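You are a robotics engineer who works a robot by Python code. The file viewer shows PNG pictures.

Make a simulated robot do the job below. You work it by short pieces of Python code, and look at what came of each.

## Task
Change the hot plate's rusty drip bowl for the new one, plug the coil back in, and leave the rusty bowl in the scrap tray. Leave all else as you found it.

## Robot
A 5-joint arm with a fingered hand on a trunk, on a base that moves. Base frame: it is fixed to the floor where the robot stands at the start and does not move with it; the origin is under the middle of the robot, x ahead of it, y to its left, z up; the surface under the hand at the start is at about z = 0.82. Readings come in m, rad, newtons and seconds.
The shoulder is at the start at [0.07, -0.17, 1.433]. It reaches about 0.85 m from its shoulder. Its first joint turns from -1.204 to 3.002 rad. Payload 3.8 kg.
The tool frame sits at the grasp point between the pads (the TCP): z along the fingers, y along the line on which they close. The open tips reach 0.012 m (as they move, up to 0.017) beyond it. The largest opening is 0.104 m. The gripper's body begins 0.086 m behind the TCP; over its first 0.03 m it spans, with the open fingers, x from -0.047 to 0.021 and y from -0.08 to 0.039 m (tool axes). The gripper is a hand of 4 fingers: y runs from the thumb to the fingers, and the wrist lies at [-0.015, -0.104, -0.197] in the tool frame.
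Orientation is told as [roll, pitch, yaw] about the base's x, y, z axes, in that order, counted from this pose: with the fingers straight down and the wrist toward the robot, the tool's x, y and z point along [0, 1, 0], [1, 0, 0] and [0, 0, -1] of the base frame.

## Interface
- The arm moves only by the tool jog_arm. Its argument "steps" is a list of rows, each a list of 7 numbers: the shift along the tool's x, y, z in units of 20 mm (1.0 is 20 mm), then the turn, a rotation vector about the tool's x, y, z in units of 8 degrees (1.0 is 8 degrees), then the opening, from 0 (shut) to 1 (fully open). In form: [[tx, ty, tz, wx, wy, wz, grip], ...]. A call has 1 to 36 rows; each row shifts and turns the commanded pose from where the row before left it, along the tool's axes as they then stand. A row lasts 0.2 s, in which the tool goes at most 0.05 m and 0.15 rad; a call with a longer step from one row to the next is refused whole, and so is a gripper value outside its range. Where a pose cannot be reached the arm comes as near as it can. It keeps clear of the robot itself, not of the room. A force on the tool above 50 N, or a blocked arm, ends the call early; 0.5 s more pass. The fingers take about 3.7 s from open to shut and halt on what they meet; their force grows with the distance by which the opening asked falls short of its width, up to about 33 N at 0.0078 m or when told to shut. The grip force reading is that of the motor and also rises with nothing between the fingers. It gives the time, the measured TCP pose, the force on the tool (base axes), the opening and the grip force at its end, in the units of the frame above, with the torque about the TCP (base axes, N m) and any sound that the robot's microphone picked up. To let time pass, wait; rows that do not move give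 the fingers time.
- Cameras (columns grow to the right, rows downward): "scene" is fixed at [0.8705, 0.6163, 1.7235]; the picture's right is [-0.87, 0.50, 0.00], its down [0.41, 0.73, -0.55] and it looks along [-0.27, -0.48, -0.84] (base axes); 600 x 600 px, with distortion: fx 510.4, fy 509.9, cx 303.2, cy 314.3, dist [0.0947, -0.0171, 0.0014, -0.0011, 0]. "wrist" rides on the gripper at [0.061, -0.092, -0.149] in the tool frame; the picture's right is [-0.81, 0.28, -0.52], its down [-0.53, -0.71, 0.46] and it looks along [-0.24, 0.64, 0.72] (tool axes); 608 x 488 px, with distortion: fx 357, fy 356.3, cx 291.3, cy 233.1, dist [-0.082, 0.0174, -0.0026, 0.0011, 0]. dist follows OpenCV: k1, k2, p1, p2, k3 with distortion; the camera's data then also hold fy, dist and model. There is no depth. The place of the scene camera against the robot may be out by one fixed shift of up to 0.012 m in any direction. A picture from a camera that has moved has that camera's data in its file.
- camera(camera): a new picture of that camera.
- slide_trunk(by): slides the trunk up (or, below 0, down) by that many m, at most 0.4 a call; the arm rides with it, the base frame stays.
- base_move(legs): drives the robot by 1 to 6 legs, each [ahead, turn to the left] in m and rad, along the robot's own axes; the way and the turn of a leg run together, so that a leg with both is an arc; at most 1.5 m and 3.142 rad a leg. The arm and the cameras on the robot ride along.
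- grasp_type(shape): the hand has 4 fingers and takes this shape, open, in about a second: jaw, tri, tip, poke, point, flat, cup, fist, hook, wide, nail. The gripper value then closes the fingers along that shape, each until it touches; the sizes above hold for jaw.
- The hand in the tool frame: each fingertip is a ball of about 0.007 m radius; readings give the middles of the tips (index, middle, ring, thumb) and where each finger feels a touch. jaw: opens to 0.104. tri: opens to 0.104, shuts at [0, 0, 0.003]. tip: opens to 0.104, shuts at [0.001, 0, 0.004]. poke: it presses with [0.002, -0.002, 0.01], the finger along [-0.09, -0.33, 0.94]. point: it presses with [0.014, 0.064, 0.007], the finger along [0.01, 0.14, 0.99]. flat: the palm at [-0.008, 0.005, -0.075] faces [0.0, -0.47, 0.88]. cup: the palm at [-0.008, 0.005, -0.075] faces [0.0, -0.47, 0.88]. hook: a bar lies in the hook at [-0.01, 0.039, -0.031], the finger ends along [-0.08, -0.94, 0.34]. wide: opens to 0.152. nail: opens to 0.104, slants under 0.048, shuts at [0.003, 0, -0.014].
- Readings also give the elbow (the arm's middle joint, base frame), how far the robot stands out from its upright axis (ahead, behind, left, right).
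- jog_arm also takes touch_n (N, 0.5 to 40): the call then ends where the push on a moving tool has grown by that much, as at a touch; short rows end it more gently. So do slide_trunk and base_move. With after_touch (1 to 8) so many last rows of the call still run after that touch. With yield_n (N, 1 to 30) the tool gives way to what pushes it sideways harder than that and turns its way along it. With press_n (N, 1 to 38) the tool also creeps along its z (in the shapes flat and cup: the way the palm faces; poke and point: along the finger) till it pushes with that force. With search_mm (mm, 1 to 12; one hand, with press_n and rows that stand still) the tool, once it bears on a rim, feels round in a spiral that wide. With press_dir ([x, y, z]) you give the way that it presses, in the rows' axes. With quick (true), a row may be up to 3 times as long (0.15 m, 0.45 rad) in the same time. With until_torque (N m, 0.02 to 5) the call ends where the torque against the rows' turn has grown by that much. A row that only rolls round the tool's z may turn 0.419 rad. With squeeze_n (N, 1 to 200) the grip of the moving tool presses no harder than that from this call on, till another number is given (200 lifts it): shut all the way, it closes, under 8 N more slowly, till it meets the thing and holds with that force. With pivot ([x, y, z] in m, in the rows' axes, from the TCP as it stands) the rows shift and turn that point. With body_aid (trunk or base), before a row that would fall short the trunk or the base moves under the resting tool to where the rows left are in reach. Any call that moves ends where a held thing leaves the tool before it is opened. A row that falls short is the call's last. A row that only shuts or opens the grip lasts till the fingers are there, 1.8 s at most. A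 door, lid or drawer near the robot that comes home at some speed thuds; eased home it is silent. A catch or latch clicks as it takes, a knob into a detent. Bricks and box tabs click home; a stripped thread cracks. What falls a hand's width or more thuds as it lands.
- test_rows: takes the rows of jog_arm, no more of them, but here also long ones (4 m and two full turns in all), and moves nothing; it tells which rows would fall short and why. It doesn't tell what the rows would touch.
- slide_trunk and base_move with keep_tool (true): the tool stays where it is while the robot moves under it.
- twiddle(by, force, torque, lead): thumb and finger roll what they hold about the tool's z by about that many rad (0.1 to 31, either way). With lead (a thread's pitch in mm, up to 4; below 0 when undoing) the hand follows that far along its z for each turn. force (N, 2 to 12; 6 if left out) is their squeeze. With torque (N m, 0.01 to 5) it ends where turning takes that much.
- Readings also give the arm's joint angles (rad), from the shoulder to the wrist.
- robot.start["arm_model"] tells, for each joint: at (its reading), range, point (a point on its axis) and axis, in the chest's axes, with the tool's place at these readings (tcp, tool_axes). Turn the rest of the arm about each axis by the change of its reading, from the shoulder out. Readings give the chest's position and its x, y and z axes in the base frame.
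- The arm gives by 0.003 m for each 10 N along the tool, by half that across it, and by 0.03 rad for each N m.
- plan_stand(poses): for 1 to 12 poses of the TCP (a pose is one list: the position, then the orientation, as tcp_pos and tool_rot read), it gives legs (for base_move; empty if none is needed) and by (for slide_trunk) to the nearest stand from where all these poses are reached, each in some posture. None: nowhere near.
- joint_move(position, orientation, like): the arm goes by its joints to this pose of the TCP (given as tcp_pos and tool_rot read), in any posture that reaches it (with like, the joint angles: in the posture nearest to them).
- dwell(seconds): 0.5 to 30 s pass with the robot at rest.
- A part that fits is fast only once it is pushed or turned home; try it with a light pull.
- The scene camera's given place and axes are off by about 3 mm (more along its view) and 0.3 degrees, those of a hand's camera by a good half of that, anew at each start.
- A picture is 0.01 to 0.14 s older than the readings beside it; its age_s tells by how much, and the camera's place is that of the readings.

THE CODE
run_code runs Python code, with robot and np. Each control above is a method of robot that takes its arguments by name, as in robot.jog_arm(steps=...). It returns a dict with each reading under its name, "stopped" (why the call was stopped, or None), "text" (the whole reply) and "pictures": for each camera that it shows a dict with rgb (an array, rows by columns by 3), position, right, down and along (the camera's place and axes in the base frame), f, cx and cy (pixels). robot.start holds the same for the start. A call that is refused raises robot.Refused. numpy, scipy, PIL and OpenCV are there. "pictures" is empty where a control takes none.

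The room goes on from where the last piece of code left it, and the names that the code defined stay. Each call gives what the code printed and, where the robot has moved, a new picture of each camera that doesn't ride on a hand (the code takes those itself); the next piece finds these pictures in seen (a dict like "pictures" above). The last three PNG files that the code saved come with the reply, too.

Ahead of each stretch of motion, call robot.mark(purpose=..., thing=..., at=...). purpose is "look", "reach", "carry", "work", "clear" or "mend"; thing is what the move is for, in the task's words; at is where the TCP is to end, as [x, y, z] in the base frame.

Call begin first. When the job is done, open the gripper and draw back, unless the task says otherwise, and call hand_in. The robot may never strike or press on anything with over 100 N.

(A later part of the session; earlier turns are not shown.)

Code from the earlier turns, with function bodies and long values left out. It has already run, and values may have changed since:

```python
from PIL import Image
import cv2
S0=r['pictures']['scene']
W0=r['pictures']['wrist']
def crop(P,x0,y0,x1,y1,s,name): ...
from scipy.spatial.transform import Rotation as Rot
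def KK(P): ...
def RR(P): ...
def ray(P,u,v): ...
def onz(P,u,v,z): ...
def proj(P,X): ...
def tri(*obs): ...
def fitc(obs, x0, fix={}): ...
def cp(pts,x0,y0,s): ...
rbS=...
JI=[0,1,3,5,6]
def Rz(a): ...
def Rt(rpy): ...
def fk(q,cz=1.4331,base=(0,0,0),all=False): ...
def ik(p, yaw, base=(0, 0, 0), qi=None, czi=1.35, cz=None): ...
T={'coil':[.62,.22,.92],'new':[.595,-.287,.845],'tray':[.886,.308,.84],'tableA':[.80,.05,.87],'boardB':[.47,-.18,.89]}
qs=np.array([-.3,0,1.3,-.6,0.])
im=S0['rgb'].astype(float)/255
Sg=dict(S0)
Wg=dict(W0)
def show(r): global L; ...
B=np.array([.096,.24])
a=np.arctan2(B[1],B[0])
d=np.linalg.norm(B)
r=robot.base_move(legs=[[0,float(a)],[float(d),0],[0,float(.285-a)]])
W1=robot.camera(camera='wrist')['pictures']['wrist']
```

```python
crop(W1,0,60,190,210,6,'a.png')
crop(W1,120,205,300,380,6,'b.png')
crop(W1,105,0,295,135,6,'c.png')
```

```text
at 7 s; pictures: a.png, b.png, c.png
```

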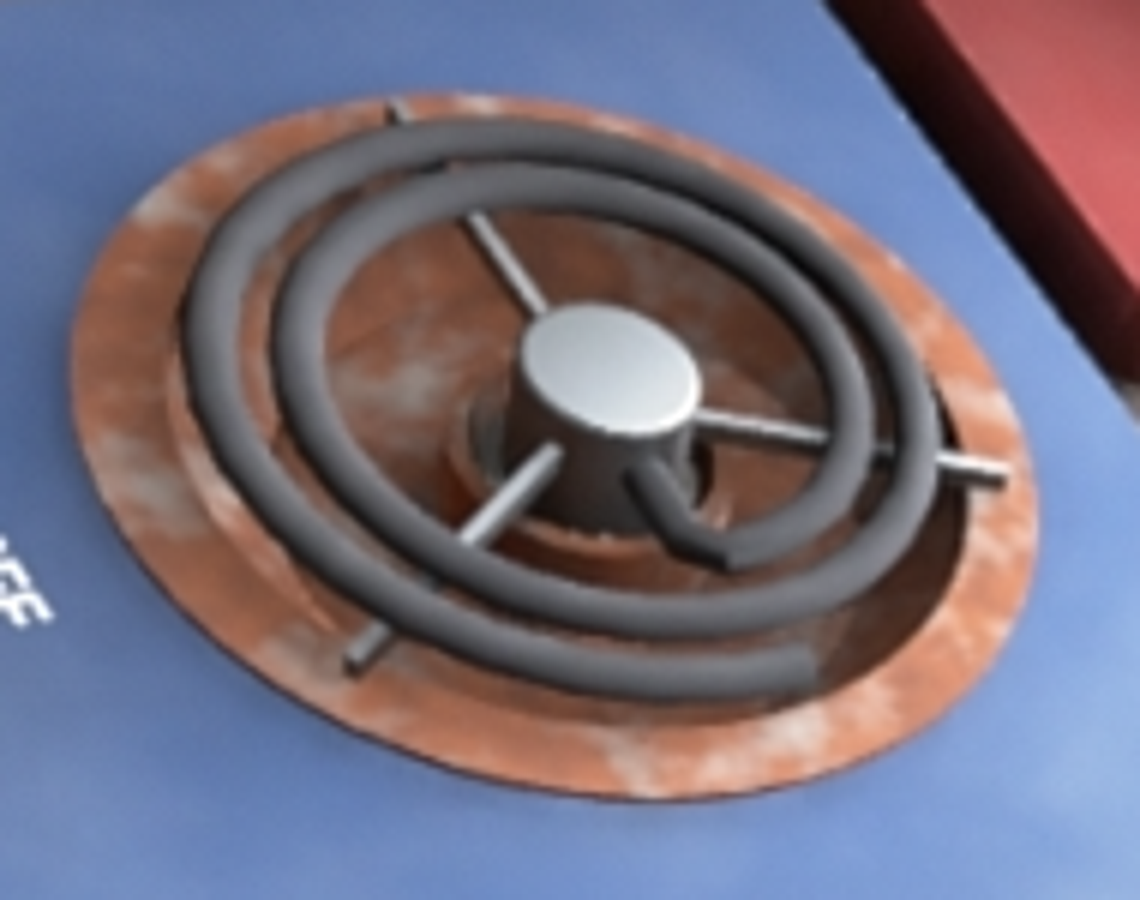

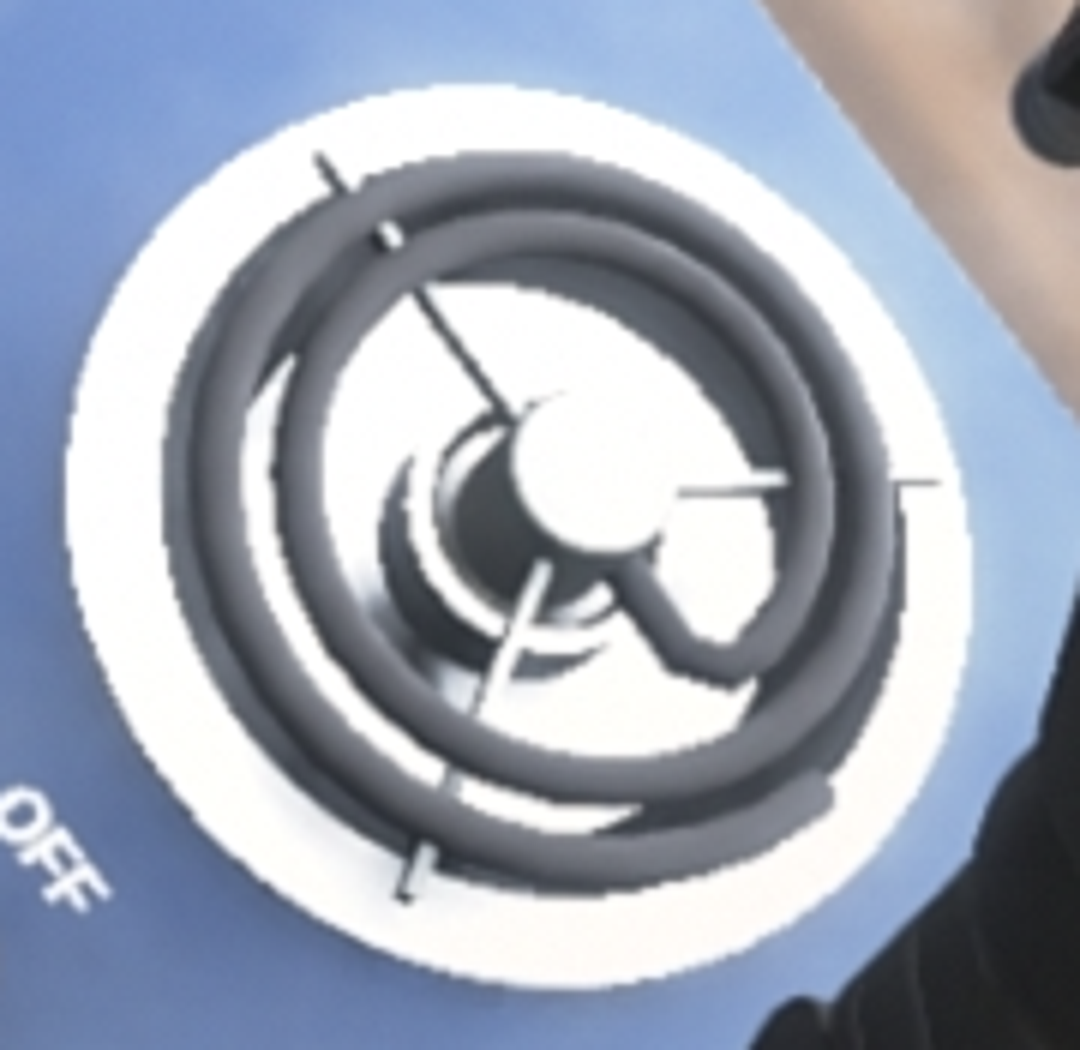

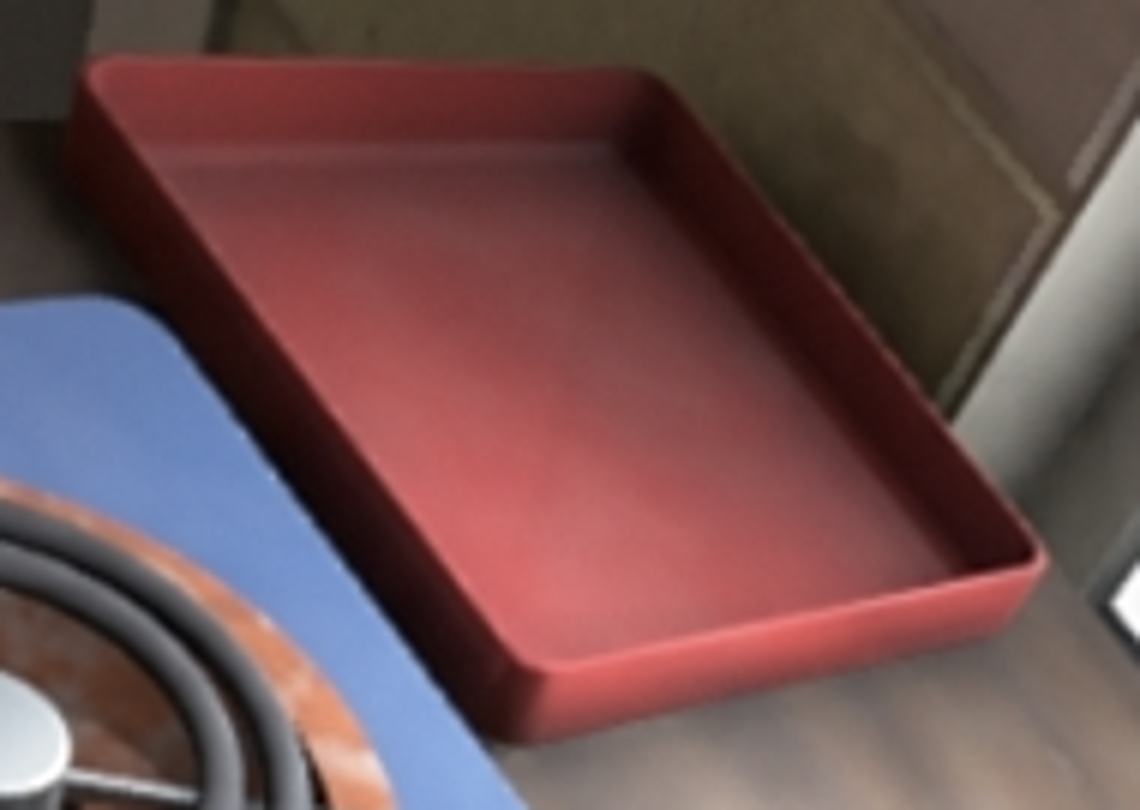

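```python
rbW1=cp([(70,370),(95,265),(190,160),(300,110),(440,92),(600,112),(780,185),(920,290),(1010,410),(1040,530),(1000,665),(880,758),(660,802),(460,768),(280,685),(130,545)],0,60,6)
print('flange',fitc([(S0,rbS),(W1,rbW1)],[.6,.2,.9,.06]))
for z in (.895,.9,.905): print(fitc([(W1,rbW1)],[.6,.2,.9,.06],{'z':z}))
def t2(a,b): return tri((S0,*cp([a],270,300,11)[0]),(W1,*cp([b],0,60,6)[0]))
print('hub',t2((496,447),(611,369)))
print('spoke tips',t2((140,422),(1005,468)),t2((640,775),(392,103)),t2((720,228),(350,660)))
print('coil end',t2((385,195),(815,662)),'elbow',t2((425,287),(725,548)))
print('hub2',tri((S0,*cp([(313,293)],220,210,5)[0]),(W1,*cp([(597,467)],120,205,6)[0])))
hubW1=cp([(521,350),(545,314),(595,302),(660,325),(701,385),(685,420),(630,436),(560,410)],0,60,6)
for z in (.91,.915,.92): print(fitc([(W1,hubW1)],[.6,.2,.9,.06],{'z':z}))
for a,b in [((140,438),(1042,560)),((242,404),(535,672)),((273,507),(90,62)),((161,550),(655,70))]:
    print('tray',tri((S0,*a),(W1,*cp([b],105,0,6)[0])))
```

```text
flange (array([0.6164, 0.218 , 0.906 , 0.0675]), np.float64(0.8841158519634061))
(array([0.6229, 0.2255, 0.895 , 0.07  ]), np.float64(0.6681379173886136))
(array([0.6197, 0.2223, 0.9   , 0.0688]), np.float64(0.6681379173886021))
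(array([0.6164, 0.2191, 0.905 , 0.0675]), np.float64(0.6681379173885854))
hub (array([0.6171, 0.2175, 0.9183]), [array([0.8, 0.2]), array([1.7, 0.3])])
spoke tips (array([0.6645, 0.1803, 0.9113]), [array([0.7, 0.3]), array([1.5, 0.2])]) (array([0.6258, 0.2782, 0.9115]), [array([0.7, 0.1]), array([1.6, 0.3])]) (array([0.5596, 0.1956, 0.9117]), [array([0.7, 0.1]), array([1.9, 0.2])])
coil end (array([0.6083, 0.1636, 0.9165]), [array([0.3, 0.1]), array([0.8, 0.1])]) elbow (array([0.6111, 0.1843, 0.9173]), [array([1. , 0.2]), array([2.2, 0.3])])
hub2 (array([0.5895, 0.0422, 0.9193]), [array([0.7, 0.4]), array([1.8, 0.1])])
(array([0.622 , 0.2238, 0.91  , 0.0128]), np.float64(0.23229651976134638))
(array([0.6186, 0.2205, 0.915 , 0.0126]), np.float64(0.23229651976152152))
(array([0.6152, 0.2172, 0.92  , 0.0123]), np.float64(0.23229651976135285))
tray (array([0.9598, 0.2023, 0.8488]), [array([0.9, 0.6]), array([1.1, 0.2])])
tray (array([0.7805, 0.2316, 0.8479]), [array([-0.3, -0.1]), array([-0.5, -0.1])])
tray (array([0.8136, 0.4192, 0.8507]), [array([0.3, 0.1]), array([0.4, 0.1])])
tray (array([0.9893, 0.3891, 0.8522]), [array([1.4, 0.6]), array([1.4, 0.3])])
at 7 s; pictures: none, as the robot has not moved
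```

```python
robot.mark(purpose='reach',thing='coil',at=[.6165,.218,.917])
r=robot.grasp_type(shape='tri'); show(r)
W2=robot.camera(camera='wrist')['pictures']['wrist']; Image.fromarray(W2['rgb']).save('w.png')
S2=robot.camera(camera='scene')['pictures']['scene']; crop(S2,240,90,390,245,6,'a.png')
```

```text
clock: 8.2
tcp_pos: [0.5417, 0.0127, 1.0319]
tool_rot: [0.0, 0.001, 0.3]
wrist_force: [0.2, -0.2, -0.4]
torque: [-0.02, -0.04, -0.02]
grip_width: 0.1022
gripper_force: 0.0
shape: tri
fingertips: [[0.0085, 0.0576, 0.0034], [-0.0089, 0.059, 0.0039], [-0.025, -0.0069, -0.0511], [0.0, -0.0599, 0.0027]]
joint angles: [-0.925, 1.703, 0.0, 2.217, 0.0, -0.646, 1.703]
elbow: [0.3648, -0.2129, 1.4379]
trunk travel left (down, up): [-0.886, 0.054]
robot x, y, heading: [0.0947, 0.2368, 0.293]
stands out: [0.436, 0.272, 0.309, 0.578]
chest position: [0.0968, 0.2359, 1.4345]
chest axes: [[0.9555, 0.2949, 0.0], [-0.2949, 0.9555, 0.0003], [0.0001, -0.0002, 1.0]]
at 8 s; pictures: scene, w.png, a.png
```

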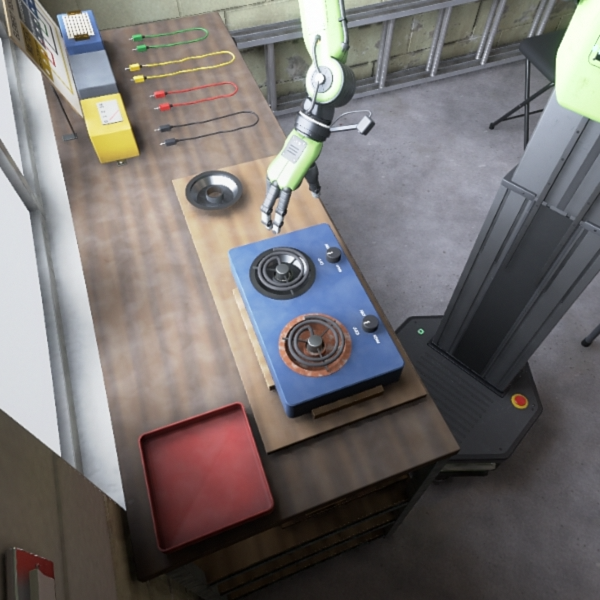

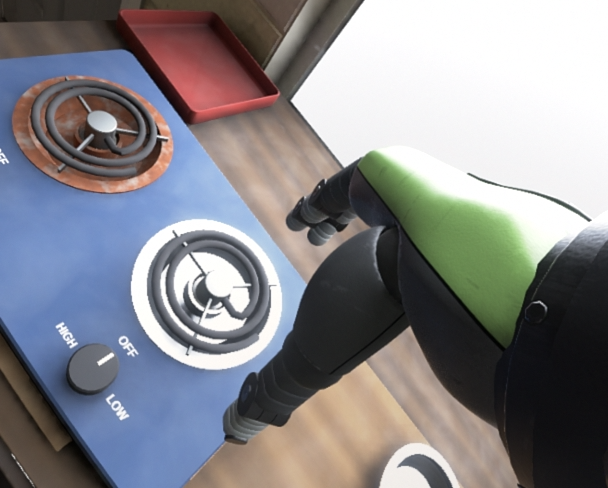

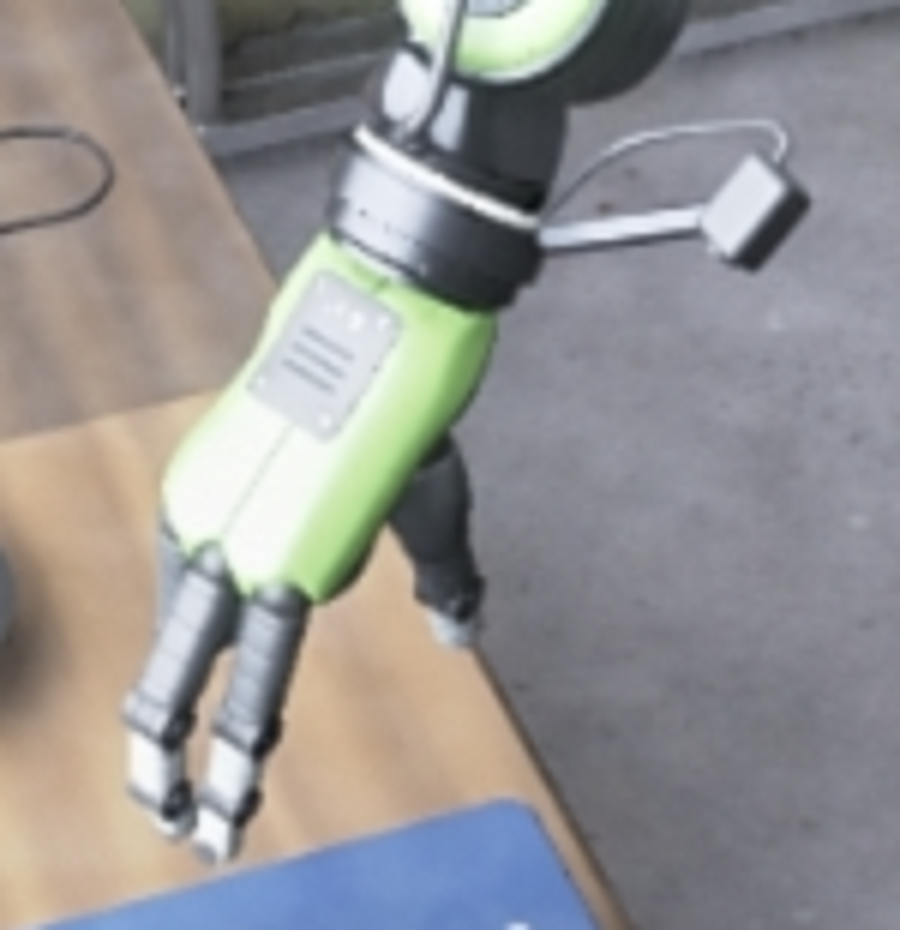

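```python
def state(r=None):
    r=r or L
    c=np.array(r['chest position']); ax=np.array(r['chest axes']); h=np.arctan2(ax[0][1],ax[0][0])
    return np.array(r['joint angles'])[JI],c[2],(c[0],c[1],h)
def tips(r=None):
    r=r or L
    return np.array(r['tcp_pos'])+np.array(r['fingertips'])@Rt(r['tool_rot']).T
q,cz,bs=state(); print(fk(q,cz,bs)[0],L['tcp_pos'])
print((proj(S2,tips())-[240,90]+.5)*6); print(proj(W2,tips()))
for h in (.42,.46,.5):
    b=(bs[0],bs[1],h)
    for n,p,czs in [('coil',[.6165,.22,.917],(1.28,1.32,1.36)),('park',[.81,.10,.87],(1.23,1.28,1.32)),('tray',[.884,.31,.838],(1.2,1.24,1.28))]:
        for c in czs: 
            x,e=ik(np.array(p),h,b,qi=qs,cz=c); print(h,n,c,x.round(3),round(e,4))
b=(bs[0],bs[1],.46)
x,e=ik(np.array([.6165,.22,1.02]),0,b,qi=qs,cz=1.4345)
for t in np.linspace(0,1,9):
    p,R,pts=fk(q+(x[:5]-q)*t,cz,b,True); print(p,R[:,2],pts[2])
```

```text
[0.5421 0.0122 1.0341] [0.5417, 0.0127, 1.0319]
[[227.5109 846.1461]
 [183.7578 820.5873]
 [290.7799 546.4653]
 [467.0144 629.5064]]
[[297.0288 220.0093]
 [319.569  233.8402]
 [391.2423 307.568 ]
 [239.7875 424.5845]]
0.42 coil 1.28 [ 0.095  0.207  2.197 -1.678  0.347  0.119] 0.0
0.42 coil 1.32 [ 0.028  0.199  2.114 -1.524  0.335  0.143] 0.0
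0.42 coil 1.36 [-0.021  0.188  2.017 -1.374  0.317  0.168] 0.0
0.42 park 1.23 [ 0.511  0.461  1.456 -1.494  0.702 -0.412] 0.0
0.42 park 1.28 [ 0.461  0.44   1.36  -1.335  0.688 -0.367] 0.0
0.42 park 1.32 [ 0.437  0.421  1.259 -1.197  0.663 -0.325] 0.0
0.42 tray 1.2 [ 0.947  0.135  0.749 -1.06   0.132  0.205] 0.0
0.42 tray 1.24 [ 0.961  0.131  0.582 -0.905  0.125  0.213] 0.0
0.42 tray 1.28 [ 1.077  0.126  0.193 -0.627  0.1    0.228] 0.0026
0.46 coil 1.28 [ 0.071  0.264  2.218 -1.694  0.449  0.074] 0.0
0.46 coil 1.32 [ 0.001  0.254  2.134 -1.536  0.432  0.107] 0.0
0.46 coil 1.36 [-0.048  0.241  2.036 -1.382  0.408  0.139] 0.0
0.46 park 1.23 [ 0.486  0.509  1.47  -1.53   0.798 -0.481] 0.0
0.46 park 1.28 [ 0.433  0.486  1.377 -1.368  0.782 -0.429] 0.0
0.46 park 1.32 [ 0.407  0.465  1.28  -1.227  0.754 -0.38 ] 0.0
0.46 tray 1.2 [ 0.909  0.179  0.817 -1.097  0.183  0.172] 0.0
0.46 tray 1.24 [ 0.912  0.173  0.672 -0.953  0.176  0.182] 0.0
0.46 tray 1.28 [ 0.979  0.166  0.393 -0.739  0.154  0.198] 0.0
0.5 coil 1.28 [ 0.045  0.322  2.236 -1.714  0.555  0.026] 0.0
0.5 coil 1.32 [-0.027  0.311  2.153 -1.55   0.534  0.068] 0.0
0.5 coil 1.36 [-0.078  0.295  2.055 -1.39   0.503  0.109] 0.0
0.5 park 1.23 [ 0.462  0.555  1.478 -1.571  0.901 -0.559] 0.0
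0.5 park 1.28 [ 0.406  0.53   1.39  -1.406  0.883 -0.499] 0.0
0.5 park 1.32 [ 0.377  0.508  1.296 -1.261  0.851 -0.441] 0.0
0.5 tray 1.2 [ 0.874  0.223  0.877 -1.131  0.238  0.136] 0.0
0.5 tray 1.24 [ 0.87   0.215  0.745 -0.994  0.232  0.148] 0.0
0.5 tray 1.28 [ 0.907  0.207  0.53  -0.813  0.212  0.166] 0.0
[0.5722 0.0863 1.0341] [ 0.0002 -0.0001 -1.    ] [ 0.4321 -0.1624  1.438 ]
[0.6026 0.0675 1.0432] [ 0.1305 -0.0266 -0.9911] [ 0.3927 -0.1848  1.4017]
[0.6222 0.0525 1.0469] [ 0.2131 -0.0669 -0.9747] [ 0.3571 -0.1929  1.3561]
[0.6326 0.0455 1.0443] [ 0.2477 -0.1063 -0.963 ] [ 0.3278 -0.1857  1.3048]
[0.6361 0.0505 1.0362] [ 0.2405 -0.1315 -0.9617] [ 0.3062 -0.1633  1.2519]
[0.6349 0.0702 1.0255] [ 0.2016 -0.1335 -0.9703] [ 0.293  -0.1265  1.2016]
[0.6309 0.1059 1.0161] [ 0.1421 -0.1092 -0.9838] [ 0.2877 -0.0768  1.1581]
[0.6249 0.1567 1.0128] [ 0.0721 -0.062  -0.9955] [ 0.2888 -0.0168  1.1251]
[0.6165 0.22   1.02  ] [-0. -0. -1.] [0.2943 0.0507 1.1053]
at 8 s; pictures: none, as the robot has not moved
```

```python
robot.mark(purpose='reach',thing='coil',at=[.6165,.22,.917])
r=robot.base_move(legs=[[0,.19]]); L=r
q,cz,bs=state(); print(bs,cz)
x,e=ik(np.array([.616,.22,1.02]),0,bs,qi=qs,cz=cz); print(x,e)
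def q7(x): 
    a=np.zeros(7); a[JI]=x[:5]; return a.tolist()
r=robot.joint_move(position=[.616,.22,1.02],orientation=[0,0,float(x[5])],like=q7(x)); show(r)
W3=robot.camera(camera='wrist')['pictures']['wrist']; Image.fromarray(W3['rgb']).save('w.png')
```

```text
(np.float64(0.0983), np.float64(0.2377), np.float64(0.48645734054528994)) 1.4332
[-0.0394  0.2922  2.1308 -1.5052  0.4995  0.0874] 2.0979904252913807e-12
clock: 13.2
tcp_pos: [0.6163, 0.2187, 1.0199]
tool_rot: [-0.001, 0.002, 0.089]
wrist_force: [-0.6, -0.5, -0.7]
torque: [0.03, -0.03, 0.04]
grip_width: 0.102
gripper_force: 0.2
shape: tri
fingertips: [[0.0085, 0.0576, 0.0034], [-0.0089, 0.059, 0.0039], [-0.0254, -0.0067, -0.0547], [0.0, -0.0599, 0.0027]]
joint angles: [-0.033, 0.29, 0.0, 2.124, 0.0, -1.506, 0.494]
elbow: [0.3008, 0.0418, 1.1116]
trunk travel left (down, up): [-0.886, 0.054]
robot x, y, heading: [0.0921, 0.2371, 0.484]
stands out: [0.521, 0.272, 0.309, 0.328]
chest position: [0.0975, 0.2365, 1.4339]
chest axes: [[0.8839, 0.4677, 0.0], [-0.4677, 0.8839, 0.0002], [0.0001, -0.0001, 1.0]]
at 13 s; pictures: scene, w.png
```

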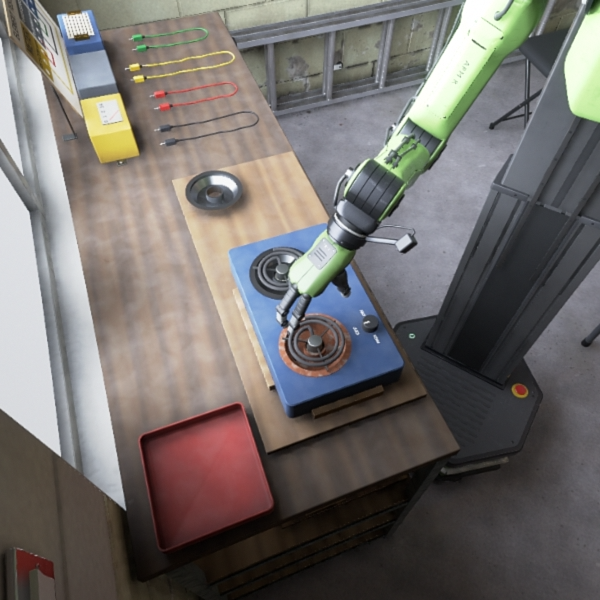

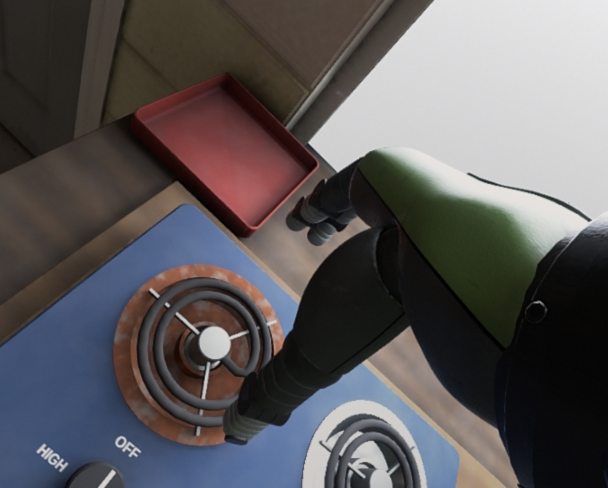

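```python
crop(W3,105,255,295,455,6,'a.png')
def blob(P,u,v,rad,thr):
    g=P['rgb'].astype(float).mean(2)
    s=8; x0,y0=int(u-rad),int(v-rad)
    G=cv2.resize(g[y0:y0+2*rad,x0:x0+2*rad],None,fx=s,fy=s,interpolation=cv2.INTER_CUBIC)
    m=(G>thr).astype(np.uint8); m=cv2.morphologyEx(m,cv2.MORPH_OPEN,cv2.getStructuringElement(cv2.MORPH_ELLIPSE,(81,81)))
    c=max(cv2.findContours(m,cv2.RETR_EXTERNAL,cv2.CHAIN_APPROX_NONE)[0],key=len)[:,0]
    return cp(c[::10].tolist(),x0,y0,s)
h3=blob(W3,214,343,26,140); h2=blob(W2,102,122,24,125)
print(fitc([(W3,h3),(W2,h2)],[.6,.2,.92,.012]))
for z in (.915,.92): print(fitc([(W3,h3)],[.6,.2,.92,.012],{'z':z}),fitc([(W2,h2)],[.6,.2,.92,.012],{'z':z}))
print(tri((W3,*np.mean(h3,0)),(S0,*cp([(496,447)],270,300,11)[0])))
```

```text
(array([0.6204, 0.2202, 0.9143, 0.0122]), np.float64(0.6897551162535119))
(array([0.6206, 0.2202, 0.915 , 0.012 ]), np.float64(0.08035973713672084)) (array([0.6188, 0.2202, 0.915 , 0.0125]), np.float64(0.22864869466653287))
(array([0.6186, 0.2212, 0.92  , 0.0118]), np.float64(0.08035973713672018)) (array([0.6154, 0.2169, 0.92  , 0.0122]), np.float64(0.22864869466641274))
(array([0.6186, 0.22  , 0.9215]), [array([2.5, 0.2]), array([0.8, 0.6])])
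at 13 s; pictures: a.png
```

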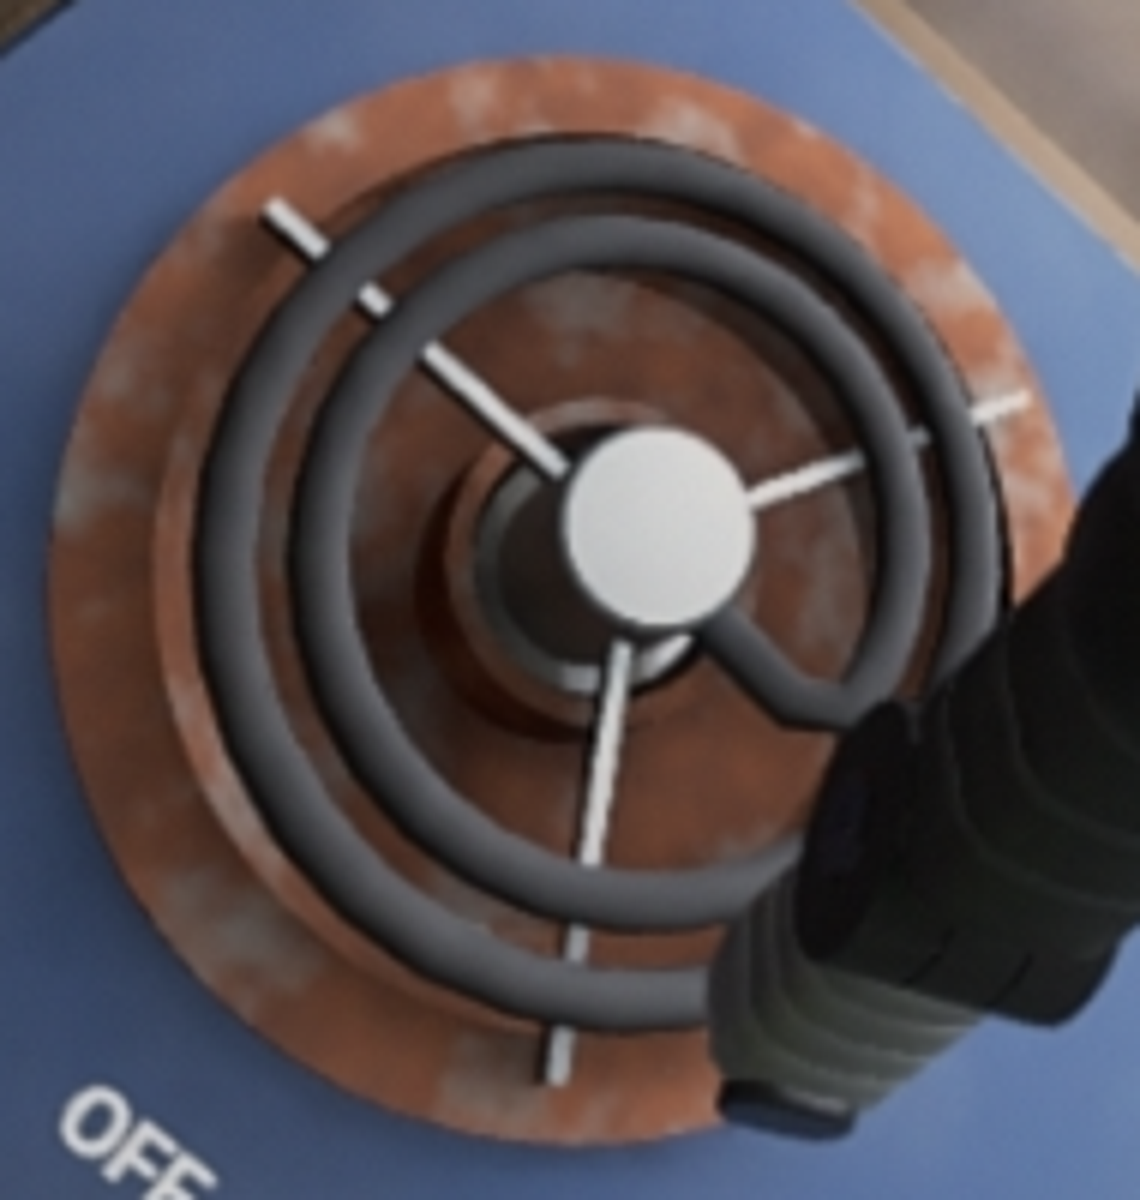

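```python
def rows_from(poses,grips,start=None):
    p,R=start if start else (np.array(L['tcp_pos']),Rt(L['tool_rot']))
    out=[]
    if np.isscalar(grips): grips=[grips]*len(poses)
    for (p2,R2),g in zip(poses,grips):
        out.append(np.r_[R.T@(p2-p)/.02,Rot.from_matrix(R.T@R2).as_rotvec()/np.radians(8),g].tolist()); p,R=p2,R2
    return out
def line(p2,rpy,n):
    p=np.array(L['tcp_pos']); r0=np.array(L['tool_rot'])
    return [(p+(np.array(p2)-p)*t,Rt(r0+(np.array(rpy)-r0)*t)) for t in np.arange(1,n+1)/n]
rows=rows_from(line([.618,.222,.945],[0,0,.085],12),.33)
print(robot.test_rows(steps=rows)['text'])
rows=rows_from(line([.618,.222,.915],[0,0,.085],12),.33)
print(robot.test_rows(steps=rows)['text'])
```

```text
would fall short: row 6, 12 (row 6: the arm can't take that pose from this posture; short by 0.007 m and 0.017 rad; the last pose is in reach with the trunk moved by -0.1 m; with body_aid the robot looks for a place from which the rows are in reach)
fingertips at the last pose, as now bent (base frame): [[0.675, 0.236, 0.943], [0.678, 0.22, 0.942], [0.613, 0.198, 1.001], [0.558, 0.219, 0.944]]
would fall short: row 5, 10 (row 5: the arm can't take that pose from this posture; short by 0.01 m and 0.017 rad; no clear posture reaches the last pose from here; with body_aid the robot looks for a place from which the rows are in reach)
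fingertips at the last pose, as now bent (base frame): [[0.675, 0.237, 0.913], [0.678, 0.22, 0.912], [0.613, 0.198, 0.971], [0.558, 0.219, 0.914]]
at 13 s; pictures: scene
```

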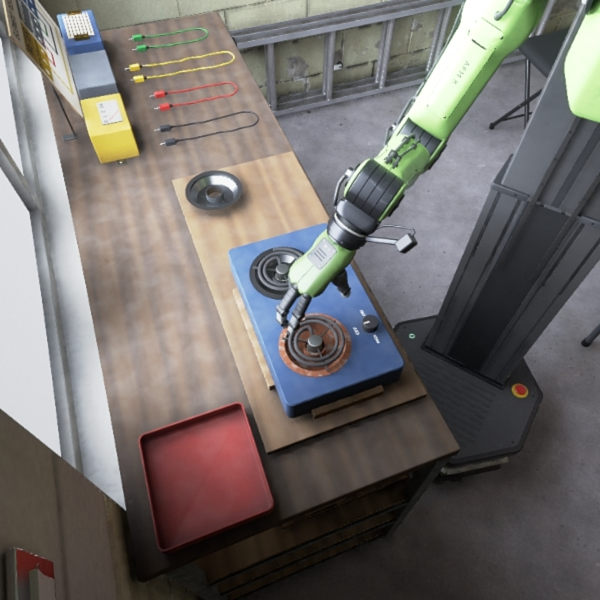

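```python
def feas(pts):
    q,cz,bs=state(); p,R=fk(q,cz,bs); off=np.array(L['tcp_pos'])-p
    x,e=ik(p,L['tool_rot'][2],bs,qi=q,cz=cz); y0=x[5]; out=[]
    for P in pts:
        x,e=ik(np.array(P)-off,x[5],bs,qi=x[:5],cz=cz)
        assert e<1e-3,(P,x,e)
        out.append((np.array(P),Rt([0,0,x[5]])))
    print('yaw model now %.3f (read %.3f) -> %.3f'%(y0,L['tool_rot'][2],x[5]),'q',x[:5].round(2))
    return out
def lin(p2,n,p=None):
    p=np.array(L['tcp_pos']) if p is None else np.array(p)
    return [p+(np.array(p2)-p)*t for t in np.arange(1,n+1)/n]
def brief(r):
    global L
    L=r
    skip=('elbow','stands out','chest axes','shape','robot x','trunk travel')
    print('\n'.join(l for l in r['text'].split('\n') if not l.startswith(skip)))
def wr(name='w.png'):
    W=robot.camera(camera='wrist')['pictures']['wrist']
    if name: Image.fromarray(W['rgb']).save(name)
    return W
def gam(P,g=.6):
    Q=dict(P); Q['rgb']=((P['rgb']/255.)**g*255).astype(np.uint8); return Q
robot.mark(purpose='reach',thing='coil',at=[.618,.222,.915])
r=robot.jog_arm(steps=rows_from(feas(lin([.618,.222,1.015],12)),np.linspace(.9,.3,12))); brief(r)
r=robot.slide_trunk(by=-.075); brief(r)
W4=wr(); crop(gam(W4),160,170,400,420,5,'a.png')
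```

```text
yaw model now 0.089 (read 0.089) -> 0.103 q [-0.03  0.28  2.11 -1.48  0.48]
clock: 16.1
tcp_pos: [0.6179, 0.2234, 1.0152]
tool_rot: [0.004, 0.002, 0.099]
wrist_force: [-0.3, 0.2, 0.1]
torque: [0.04, 0.0, 0.0]
grip_width: 0.0308
gripper_force: 0.1
fingertips: [[0.0087, 0.0219, 0.0035], [-0.0093, 0.0217, 0.0043], [-0.0256, -0.0069, -0.0566], [0.0004, -0.0249, 0.0025]]
joint angles: [-0.03, 0.279, 0.0, 2.105, 0.0, -1.487, 0.483]
joints allow a turn about the tool's z of: [0.0, 0.0]
chest position: [0.0975, 0.2365, 1.4339]
clock: 17.5
tcp_pos: [0.6189, 0.224, 0.9412]
tool_rot: [0.004, 0.001, 0.097]
wrist_force: [0.8, 0.2, -0.4]
torque: [0.03, 0.0, -0.02]
grip_width: 0.0319
gripper_force: 0.0
fingertips: [[0.0081, 0.0235, 0.0038], [-0.0093, 0.0227, 0.0041], [-0.0248, -0.0071, -0.0555], [0.0005, -0.0235, 0.0037]]
joint angles: [-0.028, 0.279, 0.0, 2.105, 0.0, -1.487, 0.483]
chest position: [0.0968, 0.236, 1.3576]
at 18 s; pictures: scene, w.png, a.png
```

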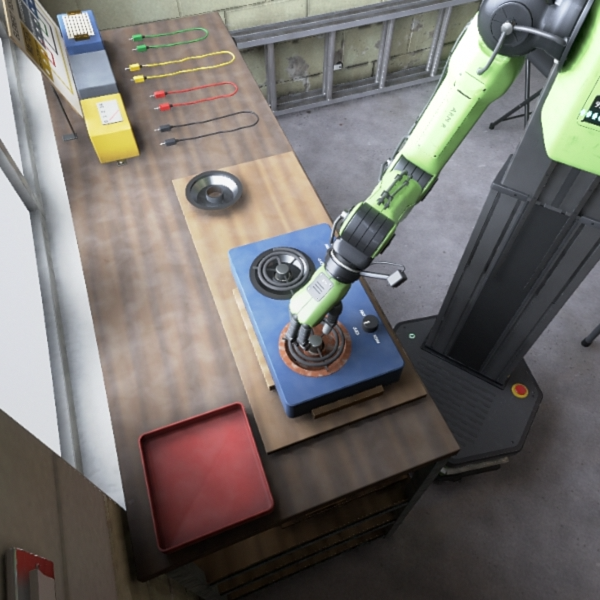

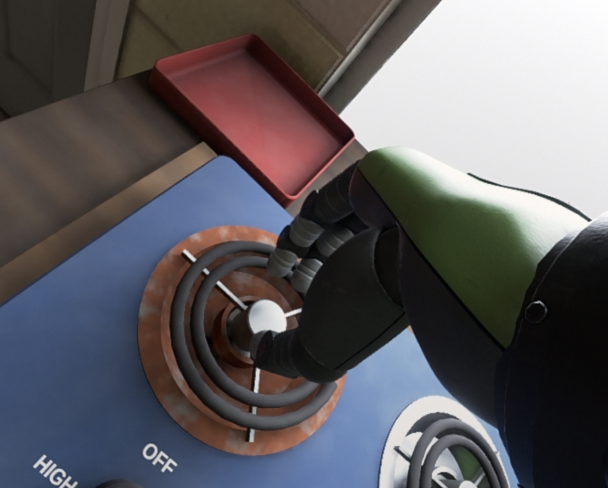

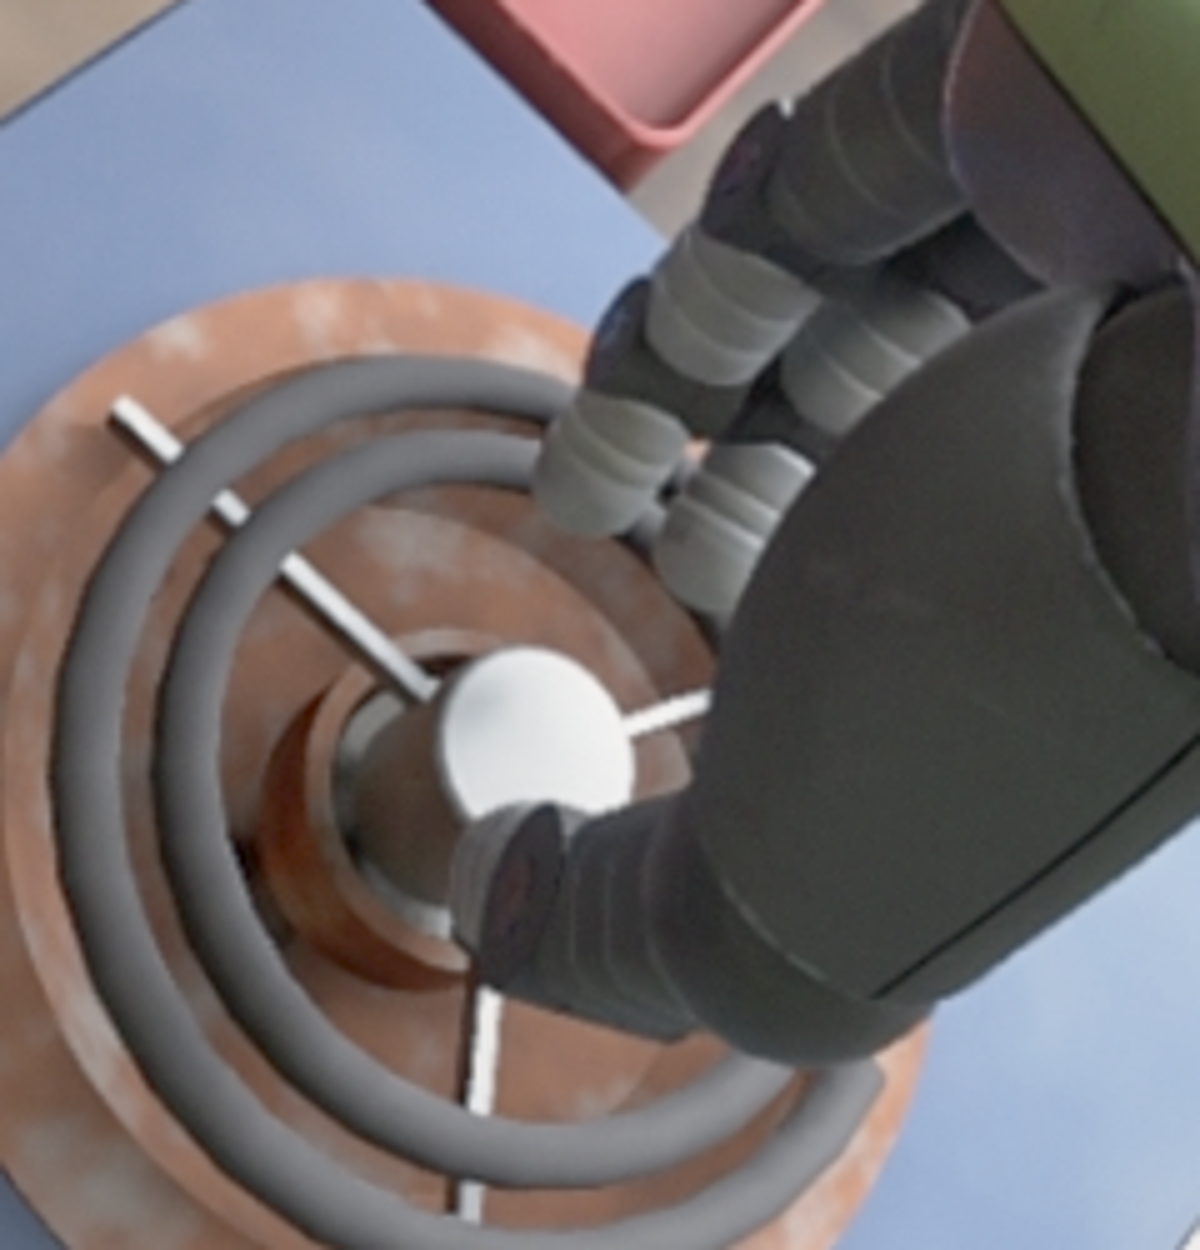

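```python
h4=cp([(442,740),(455,690),(485,658),(530,646),(580,665),(618,710),(634,770),(625,805),(468,815),(450,782)],160,170,5)
print(fitc([(W3,h3),(W4,h4)],[.6,.2,.92,.012]))
print(fitc([(W2,h2),(W3,h3),(W4,h4)],[.6,.2,.92,.012]))
for z in (.914,.917,.92): print(fitc([(W4,h4)],[.6,.2,.92,.012],{'z':z}))
for a,b,c in [((272,203),(120,400),(397,101)),((557,1083),None,(355,657)),((1025,400),None,(1008,468))]:
    ob=[(W3,*cp([a],105,255,6)[0]),(W1,*cp([c],0,60,6)[0])]
    if b: ob.append((W4,*cp([b],160,170,5)[0]))
    print(tri(*ob), onz(W3,*ob[0][1:],.909))
def overlay(P,box,s,name,circles=(),balls=(),g=.6):
    x0,y0,x1,y1=box
    im=cv2.resize(gam(P,g)['rgb'][y0:y1,x0:x1],None,fx=s,fy=s,interpolation=cv2.INTER_CUBIC).copy()
    t=np.linspace(0,2*np.pi,120)
    for c in circles:
        C=np.c_[c[0]+c[3]*np.cos(t),c[1]+c[3]*np.sin(t),np.full_like(t,c[2])]
        cv2.polylines(im,[((proj(P,C)-[x0,y0]+.5)*s).astype(np.int32)],True,(0,255,0),1)
    for b in balls:
        u=(proj(P,b)[0]-[x0,y0]+.5)*s; rr=.007*P['f']/np.dot(b-P['position'],P['along'])*s
        cv2.circle(im,(int(u[0]),int(u[1])),int(rr),(255,255,0),1)
    Image.fromarray(im).save(name)
overlay(W4,(130,210,360,470),4,'a.png',[(.619,.2205,.917,.012),(.619,.2205,.904,.0665)],tips()[[0,1,3]])
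print(W4['position'],np.array(L['tcp_pos'])+Rt(L['tool_rot'])@[.061,-.092,-.149])
```

```text
(array([0.6249, 0.2177, 0.9036, 0.0126]), np.float64(0.3980065828899848))
(array([0.6202, 0.2203, 0.9142, 0.0122]), np.float64(0.8774578819826845))
(array([0.6185, 0.2202, 0.914 , 0.0123]), np.float64(0.1750573364805608))
(array([0.6169, 0.2211, 0.917 , 0.012 ]), np.float64(0.17505733648055163))
(array([0.6152, 0.222 , 0.92  , 0.0118]), np.float64(0.1750573364805404))
(array([0.6284, 0.2815, 0.9084]), [array([-1.4,  1.3]), array([0.7, 0.1]), array([ 0.9, -1.3])]) [0.6295 0.2813 0.909 ]
(array([0.5617, 0.1983, 0.9083]), [array([-0.9,  0.8]), array([ 1. , -0.2])]) [0.5622 0.1982 0.909 ]
(array([0.6665, 0.1822, 0.9088]), [array([-0.5,  0.4]), array([ 0.5, -0.2])]) [0.6669 0.182  0.909 ]
[0.5217 0.2749 1.0901] [0.5216 0.2752 1.0905]
at 18 s; pictures: a.png
```

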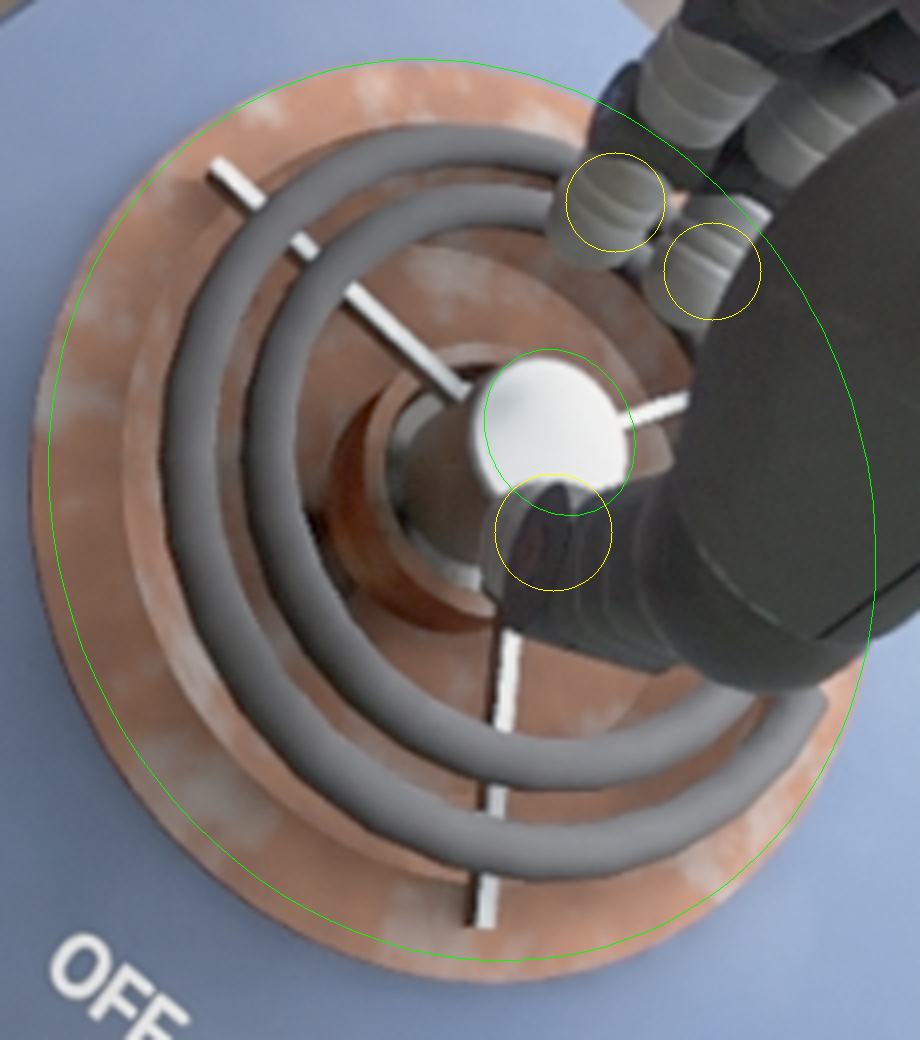

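```python
robot.mark(purpose='reach',thing='coil',at=[.6185,.2225,.914])
p=np.array(L['tcp_pos'])
r=robot.jog_arm(steps=rows_from(feas(lin(p+[0,-.0015,-.002],1)),.3)); brief(r)
r=robot.slide_trunk(by=float(.914-L['tcp_pos'][2]),touch_n=3); brief(r)
W5=wr(None); overlay(W5,(130,190,370,450),4,'a.png',[(.619,.2205,.917,.012)],tips()[[0,1,3]])
S=robot.camera(camera='scene')['pictures']['scene']; crop(gam(S),270,290,362,385,10,'b.png')
```

```text
yaw model now 0.105 (read 0.097) -> 0.101 q [-0.03  0.28  2.1  -1.48  0.48]
clock: 18.2
tcp_pos: [0.6193, 0.223, 0.9394]
tool_rot: [0.0, 0.0, 0.106]
wrist_force: [0.0, 0.1, 0.6]
torque: [0.01, -0.01, 0.01]
grip_width: 0.0319
gripper_force: 0.1
fingertips: [[0.0081, 0.0235, 0.0038], [-0.0093, 0.0227, 0.0041], [-0.0248, -0.0071, -0.0555], [0.0005, -0.0235, 0.0037]]
joint angles: [-0.033, 0.281, 0.0, 2.101, 0.0, -1.475, 0.478]
joints allow a turn about the tool's z of: [0.0, 0.0]
chest position: [0.0969, 0.2358, 1.3576]
clock: 20.0
tcp_pos: [0.6197, 0.2217, 0.9233]
tool_rot: [-0.002, -0.001, 0.106]
wrist_force: [-0.4, 0.1, 2.1]
torque: [0.01, -0.03, -0.01]
grip_width: 0.032
gripper_force: 0.0
fingertips: [[0.0081, 0.0235, 0.0038], [-0.0095, 0.0213, 0.0033], [-0.0248, -0.0071, -0.0555], [0.0005, -0.0235, 0.0037]]
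touch: [-, [-0.0094, 0.0307, 0.0064], -, -]
joint angles: [-0.033, 0.284, 0.0, 2.101, 0.0, -1.473, 0.478]
chest position: [0.096, 0.2355, 1.3426]
stopped: the force on the tool changed by as much as was asked; the commanded pose is now the measured one
at 20 s; pictures: scene, a.png, b.png
```

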